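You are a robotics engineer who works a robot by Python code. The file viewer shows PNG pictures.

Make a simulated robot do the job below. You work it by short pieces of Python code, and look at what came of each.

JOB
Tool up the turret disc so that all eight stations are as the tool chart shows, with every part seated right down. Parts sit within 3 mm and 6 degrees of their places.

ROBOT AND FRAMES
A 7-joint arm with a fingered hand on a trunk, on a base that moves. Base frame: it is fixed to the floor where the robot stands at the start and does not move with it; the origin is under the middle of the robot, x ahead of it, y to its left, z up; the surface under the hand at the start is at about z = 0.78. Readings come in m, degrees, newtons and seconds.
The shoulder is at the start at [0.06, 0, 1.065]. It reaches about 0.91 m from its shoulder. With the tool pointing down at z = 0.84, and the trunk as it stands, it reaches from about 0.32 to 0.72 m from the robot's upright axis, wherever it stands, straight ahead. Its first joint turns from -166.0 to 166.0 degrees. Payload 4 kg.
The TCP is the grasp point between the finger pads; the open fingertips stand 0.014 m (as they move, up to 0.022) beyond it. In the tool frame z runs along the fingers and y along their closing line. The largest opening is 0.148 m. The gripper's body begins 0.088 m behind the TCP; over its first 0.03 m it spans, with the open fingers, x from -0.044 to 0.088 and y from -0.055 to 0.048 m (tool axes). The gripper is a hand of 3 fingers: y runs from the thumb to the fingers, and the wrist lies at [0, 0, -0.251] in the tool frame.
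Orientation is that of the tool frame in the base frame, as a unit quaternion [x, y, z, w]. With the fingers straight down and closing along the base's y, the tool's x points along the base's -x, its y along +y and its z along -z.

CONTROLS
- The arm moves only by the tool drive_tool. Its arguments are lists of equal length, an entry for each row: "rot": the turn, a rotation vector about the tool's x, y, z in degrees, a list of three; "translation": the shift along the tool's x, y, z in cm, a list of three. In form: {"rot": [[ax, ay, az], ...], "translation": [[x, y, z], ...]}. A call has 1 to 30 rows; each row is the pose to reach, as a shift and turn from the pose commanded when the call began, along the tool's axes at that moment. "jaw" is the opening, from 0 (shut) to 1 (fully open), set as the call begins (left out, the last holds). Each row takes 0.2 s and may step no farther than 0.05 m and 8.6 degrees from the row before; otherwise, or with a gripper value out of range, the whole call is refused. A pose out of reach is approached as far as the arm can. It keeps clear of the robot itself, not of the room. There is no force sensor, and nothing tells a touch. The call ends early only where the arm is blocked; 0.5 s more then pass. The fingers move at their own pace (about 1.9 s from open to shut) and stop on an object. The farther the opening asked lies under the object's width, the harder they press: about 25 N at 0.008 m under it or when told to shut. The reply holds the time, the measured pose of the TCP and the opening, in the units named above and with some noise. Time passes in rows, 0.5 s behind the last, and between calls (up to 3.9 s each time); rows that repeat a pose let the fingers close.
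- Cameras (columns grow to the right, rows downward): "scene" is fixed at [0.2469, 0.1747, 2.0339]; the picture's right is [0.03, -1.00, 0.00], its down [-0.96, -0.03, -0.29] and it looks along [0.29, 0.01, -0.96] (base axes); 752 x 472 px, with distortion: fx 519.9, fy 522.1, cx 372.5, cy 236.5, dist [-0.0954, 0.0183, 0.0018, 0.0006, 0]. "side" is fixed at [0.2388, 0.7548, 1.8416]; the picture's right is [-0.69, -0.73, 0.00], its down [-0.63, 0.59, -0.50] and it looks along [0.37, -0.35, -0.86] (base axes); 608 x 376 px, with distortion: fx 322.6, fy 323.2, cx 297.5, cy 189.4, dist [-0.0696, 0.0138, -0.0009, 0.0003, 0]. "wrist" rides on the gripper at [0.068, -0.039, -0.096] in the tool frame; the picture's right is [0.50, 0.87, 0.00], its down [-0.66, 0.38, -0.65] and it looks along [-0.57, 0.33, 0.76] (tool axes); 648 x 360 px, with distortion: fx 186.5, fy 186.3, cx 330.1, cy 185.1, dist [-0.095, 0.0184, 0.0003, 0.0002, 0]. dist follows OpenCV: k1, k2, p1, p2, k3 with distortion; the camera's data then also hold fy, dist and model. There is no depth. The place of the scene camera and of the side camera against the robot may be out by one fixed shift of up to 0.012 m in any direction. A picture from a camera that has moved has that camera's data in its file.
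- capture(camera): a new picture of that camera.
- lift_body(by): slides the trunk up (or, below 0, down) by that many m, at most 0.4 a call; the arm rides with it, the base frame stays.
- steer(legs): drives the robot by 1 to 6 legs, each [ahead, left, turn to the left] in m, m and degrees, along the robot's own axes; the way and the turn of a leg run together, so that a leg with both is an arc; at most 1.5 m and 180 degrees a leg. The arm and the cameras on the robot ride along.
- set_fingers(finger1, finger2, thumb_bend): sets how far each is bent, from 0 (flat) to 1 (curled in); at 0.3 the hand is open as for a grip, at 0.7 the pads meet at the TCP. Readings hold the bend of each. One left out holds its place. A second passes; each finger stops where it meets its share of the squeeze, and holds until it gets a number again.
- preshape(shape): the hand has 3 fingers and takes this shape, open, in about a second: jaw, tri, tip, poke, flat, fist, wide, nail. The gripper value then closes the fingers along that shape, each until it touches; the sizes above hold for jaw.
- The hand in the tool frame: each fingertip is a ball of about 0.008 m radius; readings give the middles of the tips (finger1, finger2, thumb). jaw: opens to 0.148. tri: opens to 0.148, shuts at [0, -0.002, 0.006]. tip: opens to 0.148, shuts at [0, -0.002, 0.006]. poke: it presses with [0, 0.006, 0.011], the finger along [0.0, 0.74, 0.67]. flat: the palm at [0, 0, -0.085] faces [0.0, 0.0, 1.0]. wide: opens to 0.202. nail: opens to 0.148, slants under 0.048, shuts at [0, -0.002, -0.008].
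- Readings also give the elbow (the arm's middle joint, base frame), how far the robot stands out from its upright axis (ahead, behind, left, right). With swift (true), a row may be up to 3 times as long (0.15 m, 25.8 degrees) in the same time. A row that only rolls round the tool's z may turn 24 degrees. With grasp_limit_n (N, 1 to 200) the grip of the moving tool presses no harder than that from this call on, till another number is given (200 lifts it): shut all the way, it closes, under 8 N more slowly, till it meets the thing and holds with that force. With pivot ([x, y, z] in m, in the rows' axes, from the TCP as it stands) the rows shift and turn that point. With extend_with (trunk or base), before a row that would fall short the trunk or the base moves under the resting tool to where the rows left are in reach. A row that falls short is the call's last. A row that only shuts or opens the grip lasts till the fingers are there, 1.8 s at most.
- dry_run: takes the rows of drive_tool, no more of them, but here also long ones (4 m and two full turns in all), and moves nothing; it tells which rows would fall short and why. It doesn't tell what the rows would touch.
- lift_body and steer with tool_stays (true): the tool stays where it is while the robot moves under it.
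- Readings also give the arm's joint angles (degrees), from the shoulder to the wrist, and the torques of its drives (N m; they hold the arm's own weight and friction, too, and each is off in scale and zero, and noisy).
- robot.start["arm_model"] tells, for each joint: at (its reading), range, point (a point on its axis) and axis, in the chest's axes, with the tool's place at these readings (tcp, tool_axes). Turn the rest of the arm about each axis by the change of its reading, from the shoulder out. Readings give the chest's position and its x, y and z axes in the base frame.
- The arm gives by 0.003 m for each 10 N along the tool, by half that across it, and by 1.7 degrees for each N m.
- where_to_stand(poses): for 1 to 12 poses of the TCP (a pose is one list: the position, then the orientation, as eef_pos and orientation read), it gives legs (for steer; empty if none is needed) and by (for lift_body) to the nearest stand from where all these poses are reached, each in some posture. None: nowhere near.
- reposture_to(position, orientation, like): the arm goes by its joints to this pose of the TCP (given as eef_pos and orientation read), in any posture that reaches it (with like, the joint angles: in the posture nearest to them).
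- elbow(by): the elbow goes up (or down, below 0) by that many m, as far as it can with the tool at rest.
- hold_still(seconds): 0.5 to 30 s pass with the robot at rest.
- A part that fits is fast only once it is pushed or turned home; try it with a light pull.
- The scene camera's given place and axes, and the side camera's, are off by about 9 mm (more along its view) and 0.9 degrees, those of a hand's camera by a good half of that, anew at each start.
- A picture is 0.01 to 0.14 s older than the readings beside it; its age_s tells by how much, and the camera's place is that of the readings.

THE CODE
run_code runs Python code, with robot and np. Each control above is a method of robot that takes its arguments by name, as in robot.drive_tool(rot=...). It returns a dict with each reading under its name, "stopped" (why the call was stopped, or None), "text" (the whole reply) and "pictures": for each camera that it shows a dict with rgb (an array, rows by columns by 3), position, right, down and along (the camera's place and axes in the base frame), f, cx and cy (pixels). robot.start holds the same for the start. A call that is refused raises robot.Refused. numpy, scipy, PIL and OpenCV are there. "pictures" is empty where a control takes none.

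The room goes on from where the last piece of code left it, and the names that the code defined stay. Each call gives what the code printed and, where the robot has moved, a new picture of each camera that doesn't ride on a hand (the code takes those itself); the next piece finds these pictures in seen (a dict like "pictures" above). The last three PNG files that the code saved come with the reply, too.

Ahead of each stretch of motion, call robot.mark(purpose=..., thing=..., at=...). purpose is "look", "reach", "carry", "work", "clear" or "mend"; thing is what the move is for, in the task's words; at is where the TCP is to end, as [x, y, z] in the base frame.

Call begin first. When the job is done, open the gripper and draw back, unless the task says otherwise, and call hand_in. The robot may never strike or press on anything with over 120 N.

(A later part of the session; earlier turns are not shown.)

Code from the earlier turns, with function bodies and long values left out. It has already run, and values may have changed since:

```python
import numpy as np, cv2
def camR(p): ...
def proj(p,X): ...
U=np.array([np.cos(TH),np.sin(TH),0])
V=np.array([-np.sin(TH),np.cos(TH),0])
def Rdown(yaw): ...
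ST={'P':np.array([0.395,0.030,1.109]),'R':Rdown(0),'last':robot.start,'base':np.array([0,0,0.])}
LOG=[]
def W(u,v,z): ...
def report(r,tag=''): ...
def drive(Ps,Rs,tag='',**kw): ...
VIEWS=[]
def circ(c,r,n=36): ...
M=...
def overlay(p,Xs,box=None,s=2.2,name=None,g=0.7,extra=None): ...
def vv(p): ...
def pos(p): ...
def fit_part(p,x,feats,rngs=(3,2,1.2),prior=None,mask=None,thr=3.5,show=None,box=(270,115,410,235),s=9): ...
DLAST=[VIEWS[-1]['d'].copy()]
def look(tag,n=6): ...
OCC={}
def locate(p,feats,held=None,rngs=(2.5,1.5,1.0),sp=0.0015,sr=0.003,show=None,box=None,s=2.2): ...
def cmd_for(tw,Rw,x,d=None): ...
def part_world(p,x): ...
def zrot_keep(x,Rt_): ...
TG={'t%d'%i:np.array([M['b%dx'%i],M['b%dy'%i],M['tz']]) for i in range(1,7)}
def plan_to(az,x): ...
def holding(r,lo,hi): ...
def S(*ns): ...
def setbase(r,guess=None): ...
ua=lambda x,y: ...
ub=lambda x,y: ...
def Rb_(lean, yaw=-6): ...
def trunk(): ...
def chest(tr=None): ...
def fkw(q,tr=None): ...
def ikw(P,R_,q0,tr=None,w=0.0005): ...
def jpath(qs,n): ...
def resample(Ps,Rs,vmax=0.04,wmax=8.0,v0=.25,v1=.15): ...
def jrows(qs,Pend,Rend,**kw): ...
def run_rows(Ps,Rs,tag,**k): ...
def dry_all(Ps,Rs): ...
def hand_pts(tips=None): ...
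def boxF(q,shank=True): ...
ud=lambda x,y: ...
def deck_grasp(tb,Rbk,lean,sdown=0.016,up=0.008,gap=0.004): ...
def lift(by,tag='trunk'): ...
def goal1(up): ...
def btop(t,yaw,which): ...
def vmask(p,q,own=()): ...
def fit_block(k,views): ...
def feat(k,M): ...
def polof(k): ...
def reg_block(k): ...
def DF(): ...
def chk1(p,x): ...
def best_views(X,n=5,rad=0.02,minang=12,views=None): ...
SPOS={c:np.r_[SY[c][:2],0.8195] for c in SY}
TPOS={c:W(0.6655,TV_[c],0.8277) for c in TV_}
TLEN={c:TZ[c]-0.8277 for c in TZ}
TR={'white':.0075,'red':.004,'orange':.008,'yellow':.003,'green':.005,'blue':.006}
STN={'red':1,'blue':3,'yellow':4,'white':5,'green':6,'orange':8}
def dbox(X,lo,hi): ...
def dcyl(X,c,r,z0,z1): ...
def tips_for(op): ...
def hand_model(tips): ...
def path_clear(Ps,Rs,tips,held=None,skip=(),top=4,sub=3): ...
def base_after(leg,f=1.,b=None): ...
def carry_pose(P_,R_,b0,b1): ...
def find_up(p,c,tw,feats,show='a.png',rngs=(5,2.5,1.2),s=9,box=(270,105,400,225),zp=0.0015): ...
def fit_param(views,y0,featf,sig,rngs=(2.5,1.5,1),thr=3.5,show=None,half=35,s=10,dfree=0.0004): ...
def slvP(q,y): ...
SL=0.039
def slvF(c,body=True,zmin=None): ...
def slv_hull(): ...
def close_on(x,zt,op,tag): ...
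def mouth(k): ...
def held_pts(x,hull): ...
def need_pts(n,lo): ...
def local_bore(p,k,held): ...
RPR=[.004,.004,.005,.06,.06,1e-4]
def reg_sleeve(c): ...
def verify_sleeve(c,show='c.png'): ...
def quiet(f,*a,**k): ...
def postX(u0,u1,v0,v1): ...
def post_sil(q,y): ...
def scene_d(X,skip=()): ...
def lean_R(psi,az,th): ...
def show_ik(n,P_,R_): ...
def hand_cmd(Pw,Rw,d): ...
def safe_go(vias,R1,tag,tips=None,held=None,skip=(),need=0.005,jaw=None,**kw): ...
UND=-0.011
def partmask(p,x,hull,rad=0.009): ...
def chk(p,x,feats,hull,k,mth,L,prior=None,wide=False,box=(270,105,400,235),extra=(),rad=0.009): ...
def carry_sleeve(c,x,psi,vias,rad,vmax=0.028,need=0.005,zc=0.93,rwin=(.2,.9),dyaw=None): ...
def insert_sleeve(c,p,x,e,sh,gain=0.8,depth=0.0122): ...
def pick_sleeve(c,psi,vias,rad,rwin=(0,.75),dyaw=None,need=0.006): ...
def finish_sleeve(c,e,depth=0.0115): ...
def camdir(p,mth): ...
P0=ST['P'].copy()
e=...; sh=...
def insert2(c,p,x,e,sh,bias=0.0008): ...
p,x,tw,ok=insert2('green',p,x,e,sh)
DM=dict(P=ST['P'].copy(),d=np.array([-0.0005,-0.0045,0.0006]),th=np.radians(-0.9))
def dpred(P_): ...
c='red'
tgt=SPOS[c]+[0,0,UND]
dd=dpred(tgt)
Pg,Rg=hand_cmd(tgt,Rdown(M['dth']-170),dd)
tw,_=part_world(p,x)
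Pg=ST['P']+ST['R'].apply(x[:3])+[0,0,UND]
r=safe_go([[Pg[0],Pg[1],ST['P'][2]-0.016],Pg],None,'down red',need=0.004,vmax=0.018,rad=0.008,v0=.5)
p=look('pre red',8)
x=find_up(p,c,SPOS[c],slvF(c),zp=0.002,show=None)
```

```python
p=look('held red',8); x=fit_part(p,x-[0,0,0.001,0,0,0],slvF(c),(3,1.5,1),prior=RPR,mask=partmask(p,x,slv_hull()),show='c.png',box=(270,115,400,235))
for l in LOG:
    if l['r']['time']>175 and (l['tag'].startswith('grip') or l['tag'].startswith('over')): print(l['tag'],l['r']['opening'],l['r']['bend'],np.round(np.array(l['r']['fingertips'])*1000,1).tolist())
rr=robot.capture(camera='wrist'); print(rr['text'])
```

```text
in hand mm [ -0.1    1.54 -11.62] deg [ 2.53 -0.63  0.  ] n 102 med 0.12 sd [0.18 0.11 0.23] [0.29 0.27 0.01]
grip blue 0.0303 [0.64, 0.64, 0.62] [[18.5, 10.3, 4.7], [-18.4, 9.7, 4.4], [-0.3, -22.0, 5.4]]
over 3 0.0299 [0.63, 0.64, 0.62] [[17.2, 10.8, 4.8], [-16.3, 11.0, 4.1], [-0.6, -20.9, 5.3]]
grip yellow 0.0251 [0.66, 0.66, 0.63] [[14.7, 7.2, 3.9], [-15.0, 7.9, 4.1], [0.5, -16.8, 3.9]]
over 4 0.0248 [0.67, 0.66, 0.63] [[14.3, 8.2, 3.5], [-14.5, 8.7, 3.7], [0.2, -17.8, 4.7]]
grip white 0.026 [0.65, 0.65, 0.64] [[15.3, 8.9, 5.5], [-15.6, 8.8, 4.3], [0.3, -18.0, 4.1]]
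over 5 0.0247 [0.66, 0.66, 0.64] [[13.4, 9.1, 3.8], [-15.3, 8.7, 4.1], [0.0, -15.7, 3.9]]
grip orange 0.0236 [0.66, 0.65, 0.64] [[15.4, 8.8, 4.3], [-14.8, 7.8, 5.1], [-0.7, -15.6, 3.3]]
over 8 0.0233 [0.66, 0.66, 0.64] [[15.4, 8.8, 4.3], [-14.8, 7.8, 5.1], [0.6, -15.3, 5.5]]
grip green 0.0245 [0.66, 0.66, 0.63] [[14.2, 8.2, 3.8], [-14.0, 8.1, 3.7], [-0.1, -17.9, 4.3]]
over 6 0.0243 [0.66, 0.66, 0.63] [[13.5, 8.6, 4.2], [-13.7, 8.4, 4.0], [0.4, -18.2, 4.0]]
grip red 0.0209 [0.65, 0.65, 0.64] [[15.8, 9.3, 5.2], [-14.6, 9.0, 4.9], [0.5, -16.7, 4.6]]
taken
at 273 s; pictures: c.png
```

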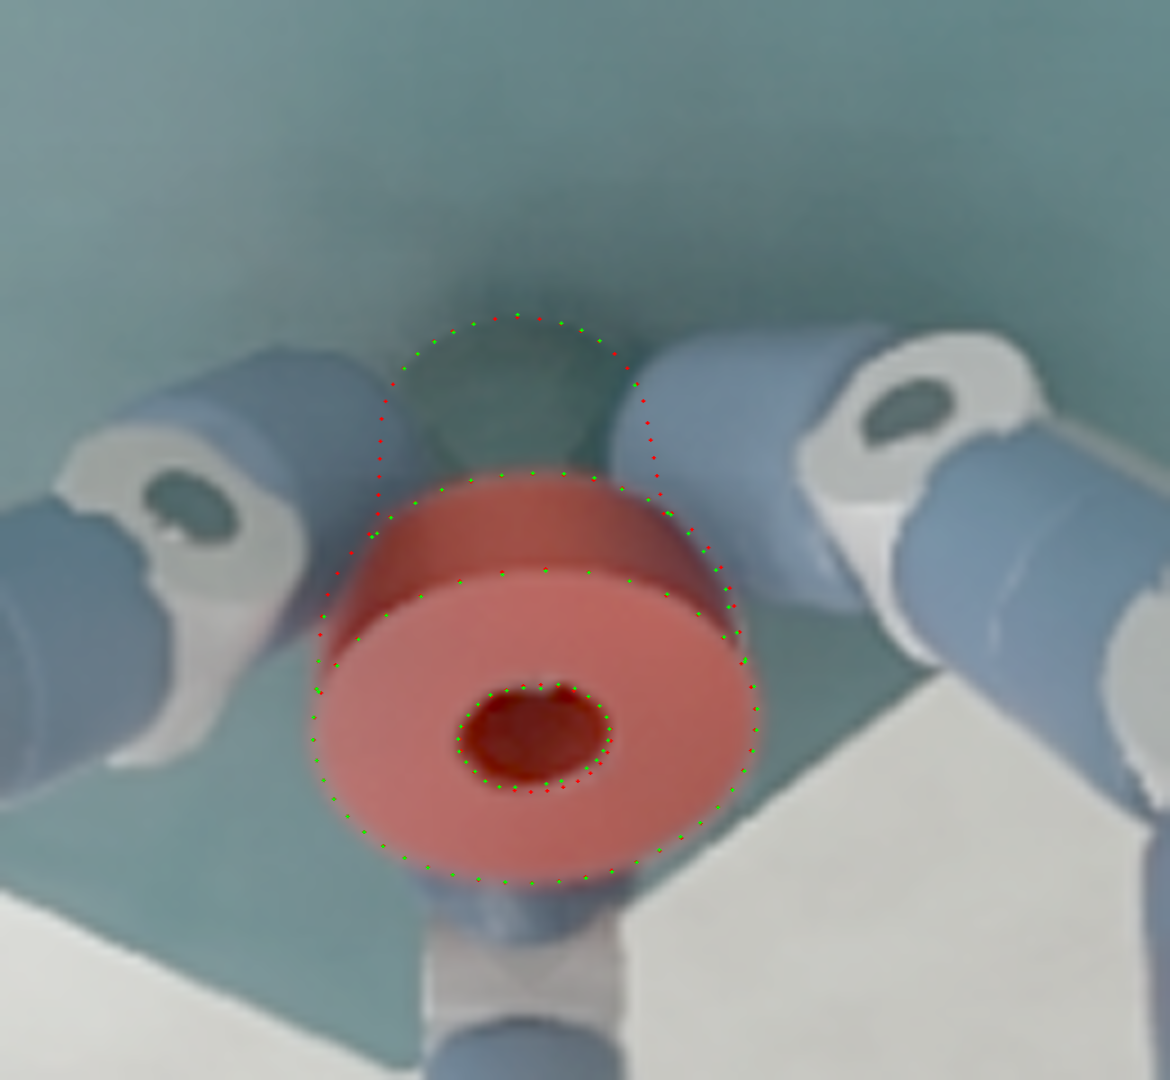

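```python
for l in LOG:
    tag=l.get('tag') if isinstance(l,dict) else l[0]
    if tag.startswith('grip') or tag.startswith('over'):
        r=l['r'] if isinstance(l,dict) and 'r' in l else (l if isinstance(l,dict) else l[-1])
        try: print(tag,r['opening'],r['bend'],np.round(np.array(r['fingertips'])*1000,1).tolist())
        except Exception as ex: print(tag,type(l),ex)
p2=look('held red b',6)
x2=fit_part(p2,x,slvF('red'),(2,1.5,1),prior=RPR,mask=partmask(p2,x,slv_hull()),show='c.png',box=(250,100,420,250))
print(x,x2)
```

```text
grip 0.0467 [0.58, 0.58, 0.58] [[26.5, 14.1, 5.1], [-27.7, 13.0, 5.6], [-0.6, -29.4, 5.6]]
over 6 0.0434 [0.58, 0.59, 0.6] [[26.4, 13.8, 4.8], [-26.4, 13.8, 5.7], [0.1, -23.6, 4.7]]
grip 0.0477 [0.58, 0.58, 0.57] [[26.9, 12.5, 4.9], [-27.2, 12.8, 4.9], [0.4, -28.9, 5.2]]
over 4 0.0461 [0.58, 0.58, 0.58] [[26.4, 14.3, 5.0], [-25.6, 15.5, 6.5], [0.4, -29.5, 6.2]]
grip 0.0461 [0.59, 0.59, 0.58] [[27.4, 13.0, 4.9], [-27.3, 13.9, 5.1], [-1.0, -26.9, 4.0]]
over 4 0.0431 [0.59, 0.58, 0.6] [[25.9, 14.1, 5.0], [-27.0, 13.5, 5.1], [0.2, -22.6, 3.9]]
grip 0.0457 [0.59, 0.58, 0.58] [[26.6, 11.9, 4.6], [-27.6, 12.9, 4.6], [-0.6, -27.1, 3.7]]
over 5 0.0413 [0.59, 0.58, 0.61] [[26.6, 11.9, 4.6], [-26.6, 12.8, 5.3], [-0.4, -21.0, 2.8]]
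grip 0.0469 [0.59, 0.58, 0.57] [[25.6, 12.6, 4.4], [-27.9, 13.4, 5.2], [0.4, -29.2, 4.9]]
over 3 0.0417 [0.59, 0.58, 0.6] [[26.8, 14.4, 5.3], [-26.9, 14.7, 5.2], [-0.4, -22.6, 3.3]]
grip 0.0476 [0.59, 0.58, 0.57] [[27.1, 13.2, 4.6], [-28.0, 13.1, 4.6], [0.7, -28.6, 5.2]]
over 8 0.045 [0.59, 0.58, 0.59] [[26.0, 14.7, 4.9], [-26.7, 15.0, 5.4], [0.2, -25.4, 4.1]]
grip 0.0346 [0.6, 0.61, 0.61] [[21.9, 13.1, 5.5], [-21.9, 12.3, 6.6], [0.4, -22.1, 5.7]]
over 7 0.0347 [0.61, 0.61, 0.61] [[21.9, 13.1, 5.5], [-21.3, 12.2, 5.1], [0.4, -22.4, 5.7]]
grip 0.0358 [0.61, 0.61, 0.6] [[21.0, 12.7, 5.9], [-22.0, 13.0, 4.4], [-0.8, -24.3, 5.4]]
over 2 0.0002 [0.7, 0.71, 0.7] [[4.6, 4.3, 5.5], [-4.3, 4.2, 6.6], [0.9, -4.1, 6.7]]
over plug 0.0465 [0.69, 0.69, 0.45] [[9.2, 4.3, 5.9], [-9.1, 4.3, 6.1], [0.2, -56.2, 5.5]]
over 2 0.0362 [0.69, 0.69, 0.5] [[8.4, 5.3, 5.9], [-6.7, 4.8, 6.6], [-0.2, -44.6, 5.6]]
over deck 0.0461 [0.7, 0.7, 0.44] [[7.1, 3.7, 5.4], [-7.3, 3.8, 5.3], [0.6, -56.3, 6.0]]
grip 0.0493 [0.68, 0.67, 0.49] [[8.3, 9.3, 7.2], [-8.2, 9.1, 7.2], [-0.2, -53.9, 8.0]]
over 1 0.0489 [0.68, 0.68, 0.49] [[6.2, 8.8, 5.8], [-8.7, 8.0, 5.8], [-1.0, -54.4, 7.6]]
over 1 0.0489 [0.68, 0.68, 0.49] [[6.2, 8.8, 5.8], [-8.7, 8.0, 5.8], [-1.0, -54.4, 7.6]]
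grip blue 0.0303 [0.64, 0.64, 0.62] [[18.5, 10.3, 4.7], [-18.4, 9.7, 4.4], [-0.3, -22.0, 5.4]]
over 3 0.0299 [0.63, 0.64, 0.62] [[17.2, 10.8, 4.8], [-16.3, 11.0, 4.1], [-0.6, -20.9, 5.3]]
grip yellow 0.0251 [0.66, 0.66, 0.63] [[14.7, 7.2, 3.9], [-15.0, 7.9, 4.1], [0.5, -16.8, 3.9]]
over 4 0.0248 [0.67, 0.66, 0.63] [[14.3, 8.2, 3.5], [-14.5, 8.7, 3.7], [0.2, -17.8, 4.7]]
grip white 0.026 [0.65, 0.65, 0.64] [[15.3, 8.9, 5.5], [-15.6, 8.8, 4.3], [0.3, -18.0, 4.1]]
over 5 0.0247 [0.66, 0.66, 0.64] [[13.4, 9.1, 3.8], [-15.3, 8.7, 4.1], [0.0, -15.7, 3.9]]
grip orange 0.0236 [0.66, 0.65, 0.64] [[15.4, 8.8, 4.3], [-14.8, 7.8, 5.1], [-0.7, -15.6, 3.3]]
over 8 0.0233 [0.66, 0.66, 0.64] [[15.4, 8.8, 4.3], [-14.8, 7.8, 5.1], [0.6, -15.3, 5.5]]
grip green 0.0245 [0.66, 0.66, 0.63] [[14.2, 8.2, 3.8], [-14.0, 8.1, 3.7], [-0.1, -17.9, 4.3]]
over 6 0.0243 [0.66, 0.66, 0.63] [[13.5, 8.6, 4.2], [-13.7, 8.4, 4.0], [0.4, -18.2, 4.0]]
grip red 0.0209 [0.65, 0.65, 0.64] [[15.8, 9.3, 5.2], [-14.6, 9.0, 4.9], [0.5, -16.7, 4.6]]
 in hand mm [ -0.11   1.56 -11.6 ] deg [ 2.61 -0.69  0.  ] n 102 med 0.11 sd [0.18 0.11 0.23] [0.28 0.27 0.01]
[-0.0001  0.0015 -0.0116  0.0442 -0.011   0.    ] [-0.0001  0.0016 -0.0116  0.0455 -0.012   0.    ]
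at 273 s; pictures: c.png
```

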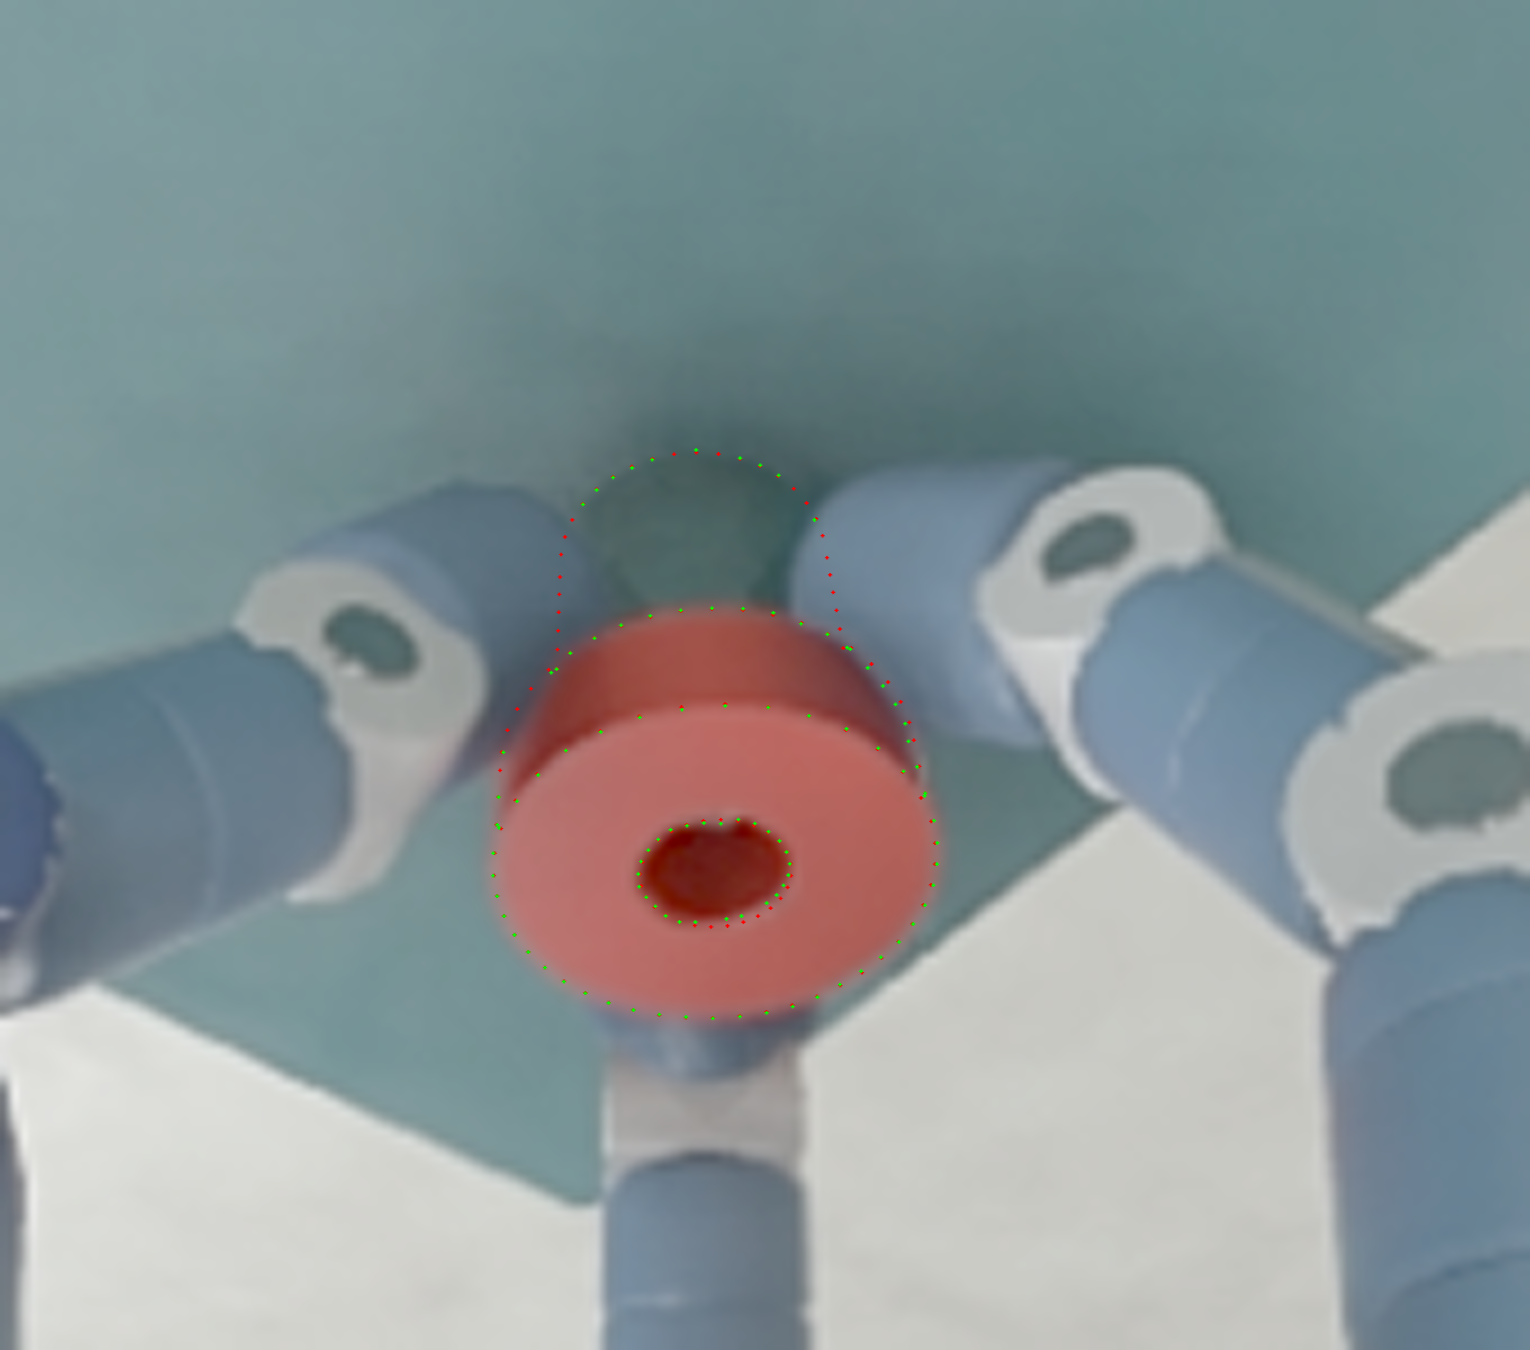

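```python
_holding=holding
def holding(r,lo,hi):
    if not (lo-0.002<r['opening']<hi): raise RuntimeError('hold lost: opening %.4f'%r['opening'])
x=x2; P0=ST['P'].copy()
p,x,e,sh=carry_sleeve('red',x,-150,[P0+[0,0,0.05]+0.005*U+0.005*V,W(0.575,-0.17,0.92),W(0.565,0.03,0.935)],[0.04,0.12,0.05,0.02],zc=0.93,vmax=0.03)
print(ST['last']['joint angles'],ST['last']['opening'])
```

```text
clear mm [('B1', np.float64(8.0), 'row 24', 'part'), ('hub', np.float64(26.8), 'row 24', 'part'), ('disc', np.float64(41.5), 'row 24', 'part'), ('P2', np.float64(43.2), 'row 20', 'part')]
over 1 t 278.2 pos [0.5199 0.2009 0.9137] err mm [-2.6 -2.7  0.7] deg [-0.06 -0.1  -1.08] open 0.0217 stopped None
   q [-42.9, 30.6, 33.6, 119.2, -31.3, 39.0, 132.7] tq [0.77, -13.4, 2.09, -3.79, -0.11, -0.18, 0.03] trunk [-0.561, 0.029]
   [[15.8, 9.3, 5.2], [-14.6, 9.0, 4.9], [0.5, -16.7, 4.6]]
 in hand mm [  0.     1.5  -11.72] deg [ 2.14 -0.46  0.  ] n 104 med 0.09 sd [0.17 0.1  0.22] [0.26 0.23 0.01]
 hand off mm [-2.65 -2.64  1.39] deg [-0.35 -0.12 -1.12] n 180 med 0.27 sd [0.07 0.07 0.16] [0.07 0.05 0.02]
 tip-hole [0.67 0.88 8.92] lean deg [-0.58  0.42]
 local block shift [-0.48  0.  ] [13, 10] med 0.07
[-42.9, 30.6, 33.6, 119.2, -31.3, 39.0, 132.7] 0.0217
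at 278 s; pictures: scene, side, a.png
```

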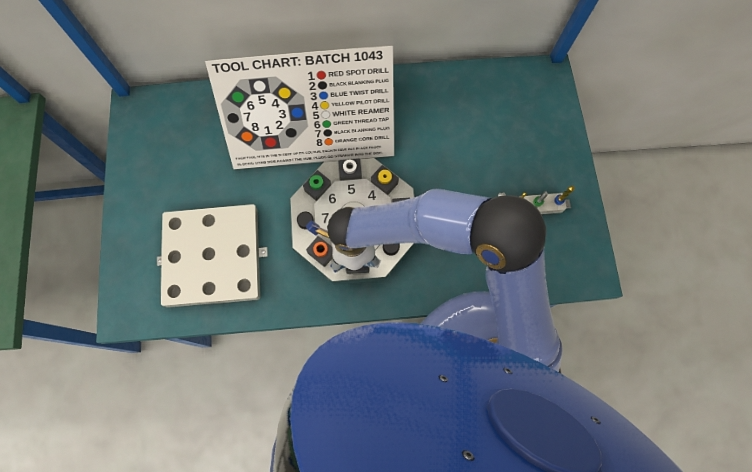

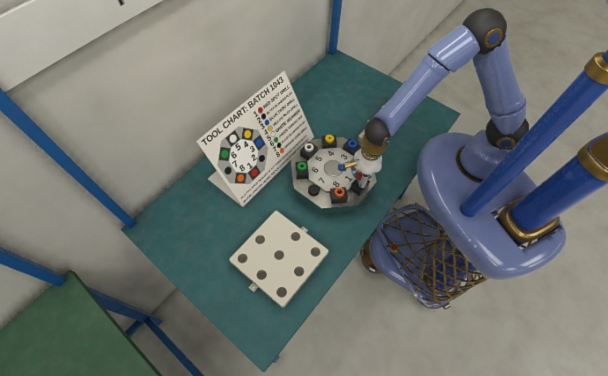

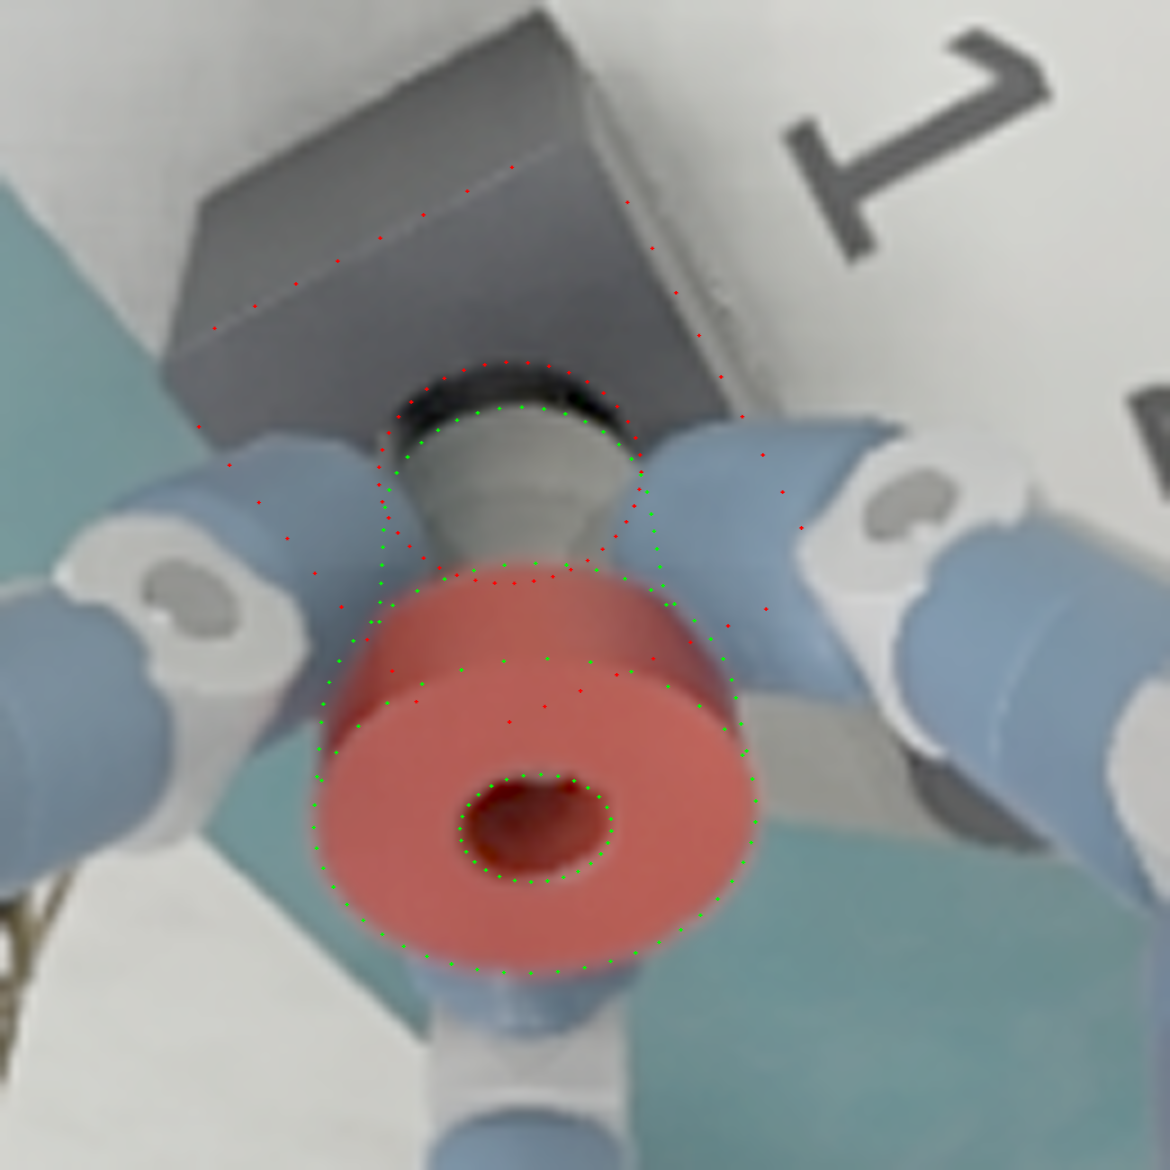

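```python
p,x,tw,ok=insert2('red',p,x,e,sh); print(ok)
```

```text
offset [1.43 1.63 0.  ] lean 0.71
align 1 t 278.8 pos [0.5202 0.2007 0.9064] err mm [-1.1 -1.6  0.5] deg [-0.02 -0.21 -1.07] open 0.0217 stopped None
   q [-43.6, 31.3, 32.7, 119.7, -32.2, 37.8, 133.5] tq [0.27, -13.23, 1.68, -3.92, -0.17, -0.15, 0.06] trunk [-0.561, 0.029]
 in hand mm [ -0.01   1.51 -11.68] deg [ 2.1  -0.67  0.  ] n 99 med 0.07 sd [0.17 0.1  0.22] [0.3  0.25 0.01]
 hand off mm [-2.61 -2.23  1.32] deg [-0.27 -0.1  -1.1 ] n 161 med 0.25 sd [0.07 0.08 0.18] [0.08 0.06 0.02]
 tip-hole [-0.61 -0.18  1.68] lean deg [-0.41  0.49]
 offset [0.14 0.57 0.  ] lean 0.65
enter 1 t 279.9 pos [0.5191 0.1987 0.898 ] err mm [-2.  -3.  -0.6] deg [-0.24  0.08 -1.08] open 0.0217 stopped None
   q [-44.3, 32.1, 31.7, 120.0, -33.1, 36.6, 134.3] tq [0.08, -12.83, 1.94, -3.72, 0.02, 0.04, 0.09] trunk [-0.561, 0.029]
 in hand mm [ -0.33   1.75 -11.62] deg [ 2.28 -0.49  0.  ] n 86 med 0.09 sd [0.25 0.14 0.32] [0.49 0.5  0.01]
 hand off mm [-2.85 -3.    0.65] deg [-0.24 -0.09 -1.11] n 160 med 0.26 sd [0.06 0.07 0.18] [0.08 0.06 0.02]
 tip-hole [-1.09 -1.71 -6.32] lean deg [-0.44  0.22]
deeper 1 t 280.8 pos [0.5187 0.1993 0.8938] err mm [-2.4 -2.4  0.9] deg [-0.21 -0.02 -0.97] open 0.0217 stopped None
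   q [-44.9, 32.6, 31.1, 120.2, -33.6, 35.9, 134.9] tq [0.72, -13.01, 1.98, -2.66, 0.11, 0.17, 0.04] trunk [-0.561, 0.029]
release t 283.3 pos [0.5183 0.199  0.9437] err mm [-2.8 -2.7  0.8] deg [-0.21 -0.02 -0.97] open 0.0426 stopped None
   q [-39.5, 26.8, 37.4, 119.0, -28.2, 42.7, 130.0] tq [0.15, -11.46, 1.35, -4.47, -0.2, 0.0, 0.09] trunk [-0.561, 0.029]
 hand off mm [-3.2  -3.03  0.71] deg [-0.25 -0.11 -1.12] n 197 med 0.23 sd [0.1  0.12 0.19] [0.08 0.06 0.03]
 in hand mm [ 1.32 -1.85 53.61] deg [ 2.72 -0.8  -0.  ] n 89 med 0.10 sd [0.26 0.14 0.55] [0.22 0.22 0.01]
 sleeve red top - seat [-0.04  0.27  1.05]
True
at 283 s; pictures: scene, side, a.png, c.png
```

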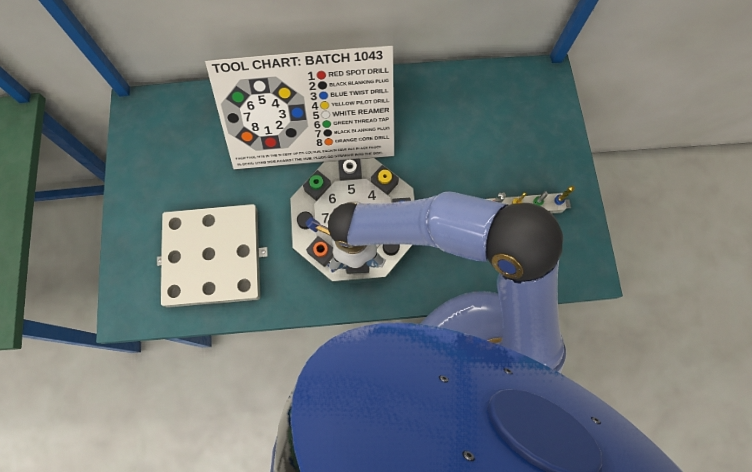

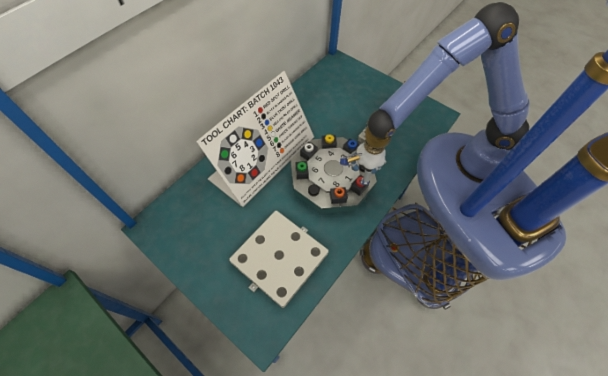

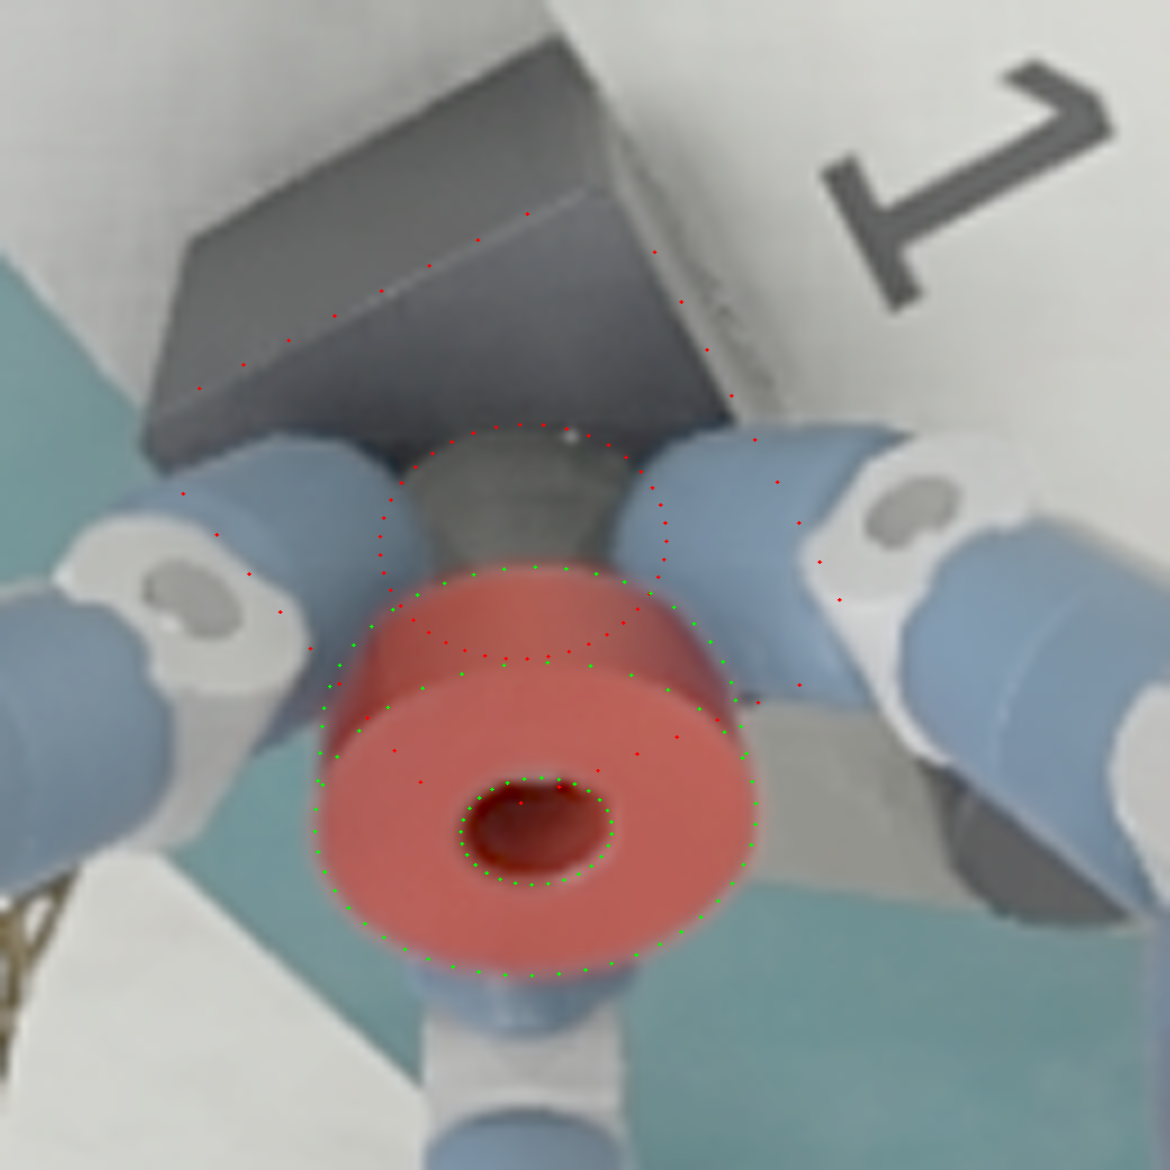

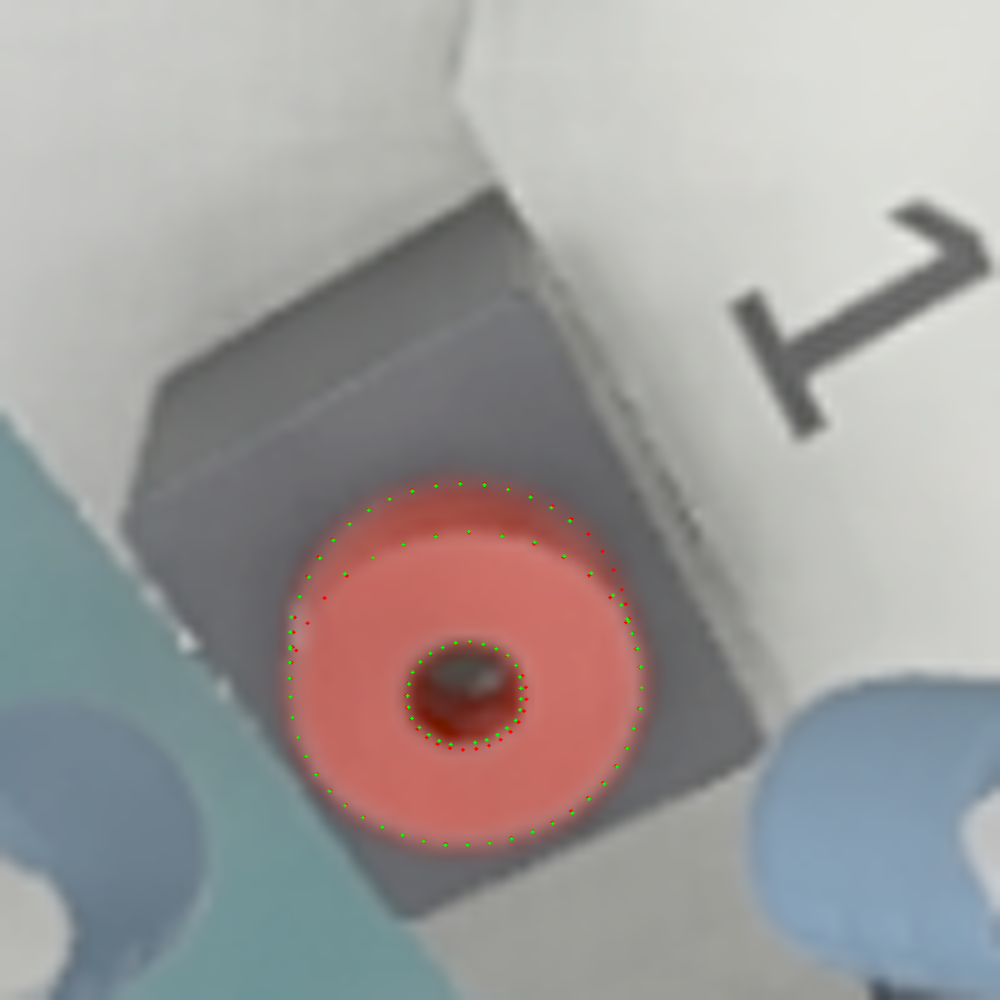

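```python
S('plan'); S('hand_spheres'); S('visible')
cand=[]
for v in VIEWS:
    if v.get('cam')!='wrist': continue
    q=vv(v); out=[]
    for c in ['white','red','orange','yellow','green','blue']:
        cc=(TPOS[c]-q['position'])@camR(q).T
        if cc[2]>0.02 and np.hypot(cc[0],cc[1])<2*cc[2]:
            uv=proj(q,TPOS[c][None])[0]
            if 10<uv[0]<638 and 10<uv[1]<300: out.append((c,int(np.linalg.norm(cc)*1000)))
    if out and min(o[1] for o in out)<220: print(v['tag'],out); cand.append(v)
```

```text
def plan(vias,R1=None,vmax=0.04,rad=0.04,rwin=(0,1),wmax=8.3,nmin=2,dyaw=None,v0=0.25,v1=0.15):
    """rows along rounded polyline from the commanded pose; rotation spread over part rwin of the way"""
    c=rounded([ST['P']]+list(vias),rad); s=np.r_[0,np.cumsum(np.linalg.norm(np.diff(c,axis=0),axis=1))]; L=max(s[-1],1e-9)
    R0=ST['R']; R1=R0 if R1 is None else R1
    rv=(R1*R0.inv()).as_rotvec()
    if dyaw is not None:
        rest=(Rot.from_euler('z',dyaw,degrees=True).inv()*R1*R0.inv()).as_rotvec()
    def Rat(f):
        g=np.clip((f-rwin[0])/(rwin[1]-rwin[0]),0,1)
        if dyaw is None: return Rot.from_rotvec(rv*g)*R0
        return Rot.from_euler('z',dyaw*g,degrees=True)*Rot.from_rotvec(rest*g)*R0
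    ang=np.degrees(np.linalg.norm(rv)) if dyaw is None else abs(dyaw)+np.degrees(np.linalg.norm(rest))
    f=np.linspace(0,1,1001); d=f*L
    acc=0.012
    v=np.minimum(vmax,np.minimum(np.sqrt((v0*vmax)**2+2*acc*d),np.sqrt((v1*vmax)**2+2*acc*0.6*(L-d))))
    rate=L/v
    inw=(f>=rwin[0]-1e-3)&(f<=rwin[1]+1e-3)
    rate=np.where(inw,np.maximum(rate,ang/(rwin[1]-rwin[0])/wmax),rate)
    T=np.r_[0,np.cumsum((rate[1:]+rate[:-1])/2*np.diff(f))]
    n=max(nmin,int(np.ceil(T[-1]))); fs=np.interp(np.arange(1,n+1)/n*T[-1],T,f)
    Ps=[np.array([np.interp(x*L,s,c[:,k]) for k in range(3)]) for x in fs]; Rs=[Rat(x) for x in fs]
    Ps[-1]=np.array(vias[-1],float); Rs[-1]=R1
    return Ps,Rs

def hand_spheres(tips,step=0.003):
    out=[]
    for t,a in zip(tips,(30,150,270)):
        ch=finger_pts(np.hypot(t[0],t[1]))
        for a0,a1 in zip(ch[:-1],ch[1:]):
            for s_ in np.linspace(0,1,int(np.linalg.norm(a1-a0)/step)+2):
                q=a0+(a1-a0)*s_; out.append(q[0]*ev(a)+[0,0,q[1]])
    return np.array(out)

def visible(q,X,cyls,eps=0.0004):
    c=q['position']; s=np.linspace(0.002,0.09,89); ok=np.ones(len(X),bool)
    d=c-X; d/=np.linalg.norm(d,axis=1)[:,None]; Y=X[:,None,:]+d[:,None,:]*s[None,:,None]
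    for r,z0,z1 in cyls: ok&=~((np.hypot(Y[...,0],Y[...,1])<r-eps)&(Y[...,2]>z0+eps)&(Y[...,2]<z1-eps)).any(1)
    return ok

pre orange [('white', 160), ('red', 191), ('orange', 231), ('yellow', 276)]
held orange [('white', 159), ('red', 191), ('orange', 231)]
at 283 s; pictures: none, as the robot has not moved
```

```python
def tool_pts(c,t=None):
    t=TPOS[c] if t is None else t
    return [circ(t,0.012,16)[0],circ(t-[0,0,.014],0.012,16)[0],circ(t+[0,0,TLEN[c]],TR[c],8)[0]]
v=cand[0]
Xs=sum([tool_pts(c) for c in TPOS],[])
uv=proj(vv(v),np.vstack(Xs)); print(uv.min(0),uv.max(0))
x0,y0=np.maximum(uv.min(0).astype(int)-15,0); x1,y1=np.minimum(uv.max(0).astype(int)+15,[648,360])
overlay(vv(v),[],box=(x0,y0,x1,y1),s=8,name='a.png',g=.7)
overlay(vv(v),Xs,box=(x0,y0,x1,y1),s=8,name='b.png',g=.7)
for v in VIEWS:
    if v.get('cam')!='wrist': continue
    q=vv(v); out=[]
    for c in ['white','red','orange','yellow','green','blue']:
        cc=(TPOS[c]-q['position'])@camR(q).T
        if cc[2]>0.02 and np.hypot(cc[0],cc[1])<2.4*cc[2]:
            uv=proj(q,TPOS[c][None])[0]
            if 0<uv[0]<648 and 0<uv[1]<360: out.append((c,int(np.linalg.norm(cc)*1000)))
    if out and min(o[1] for o in out)<300: print(v['tag'],out)
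```

```text
[187.0292 213.6839] [385.5975 378.9927]
over 4 [('white', 258), ('red', 298), ('orange', 342), ('yellow', 389), ('green', 438)]
over 4 [('white', 251), ('red', 292), ('orange', 336), ('yellow', 384)]
enter 4 [('white', 243), ('red', 285), ('orange', 330), ('yellow', 379)]
seat 4 [('white', 223), ('red', 268), ('orange', 316)]
after 4 [('white', 249), ('red', 290), ('orange', 335), ('yellow', 382), ('green', 432)]
over 3 [('white', 281), ('red', 323), ('orange', 368), ('yellow', 416), ('green', 466), ('blue', 516)]
enter 3 [('white', 272), ('red', 316), ('orange', 362), ('yellow', 411), ('green', 461), ('blue', 512)]
seat 3 [('white', 256), ('red', 301), ('orange', 350), ('yellow', 400), ('green', 451), ('blue', 503)]
after 3 [('white', 277), ('red', 320), ('orange', 366), ('yellow', 414), ('green', 463), ('blue', 514)]
seat 2 [('white', 286), ('red', 324), ('orange', 366), ('yellow', 411), ('green', 458), ('blue', 507)]
over 2 lean [('white', 257)]
over 2b [('white', 257)]
enter 2b [('white', 246)]
seat 2b [('white', 236)]
released 2 [('white', 236)]
over 3s [('white', 284), ('red', 325), ('orange', 369), ('yellow', 416), ('green', 465), ('blue', 515)]
enter 3s [('white', 274), ('red', 316), ('orange', 362), ('yellow', 410), ('green', 459), ('blue', 510)]
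seat 3s [('white', 260), ('red', 304), ('orange', 352), ('yellow', 401), ('green', 451), ('blue', 503)]
after 3s [('white', 292), ('red', 332), ('orange', 375), ('yellow', 422), ('green', 470), ('blue', 520)]
enter 4s [('white', 299), ('red', 338), ('orange', 381), ('yellow', 427), ('green', 474), ('blue', 523)]
pre white [('white', 228), ('red', 228), ('orange', 241), ('yellow', 264), ('green', 296), ('blue', 334)]
held white [('white', 227), ('red', 227), ('orange', 241), ('yellow', 265), ('green', 297), ('blue', 336)]
pre orange [('white', 160), ('red', 191), ('orange', 231), ('yellow', 276), ('green', 324), ('blue', 374)]
held orange [('white', 159), ('red', 191), ('orange', 231), ('yellow', 277), ('green', 325), ('blue', 376)]
at 283 s; pictures: a.png, b.png
```

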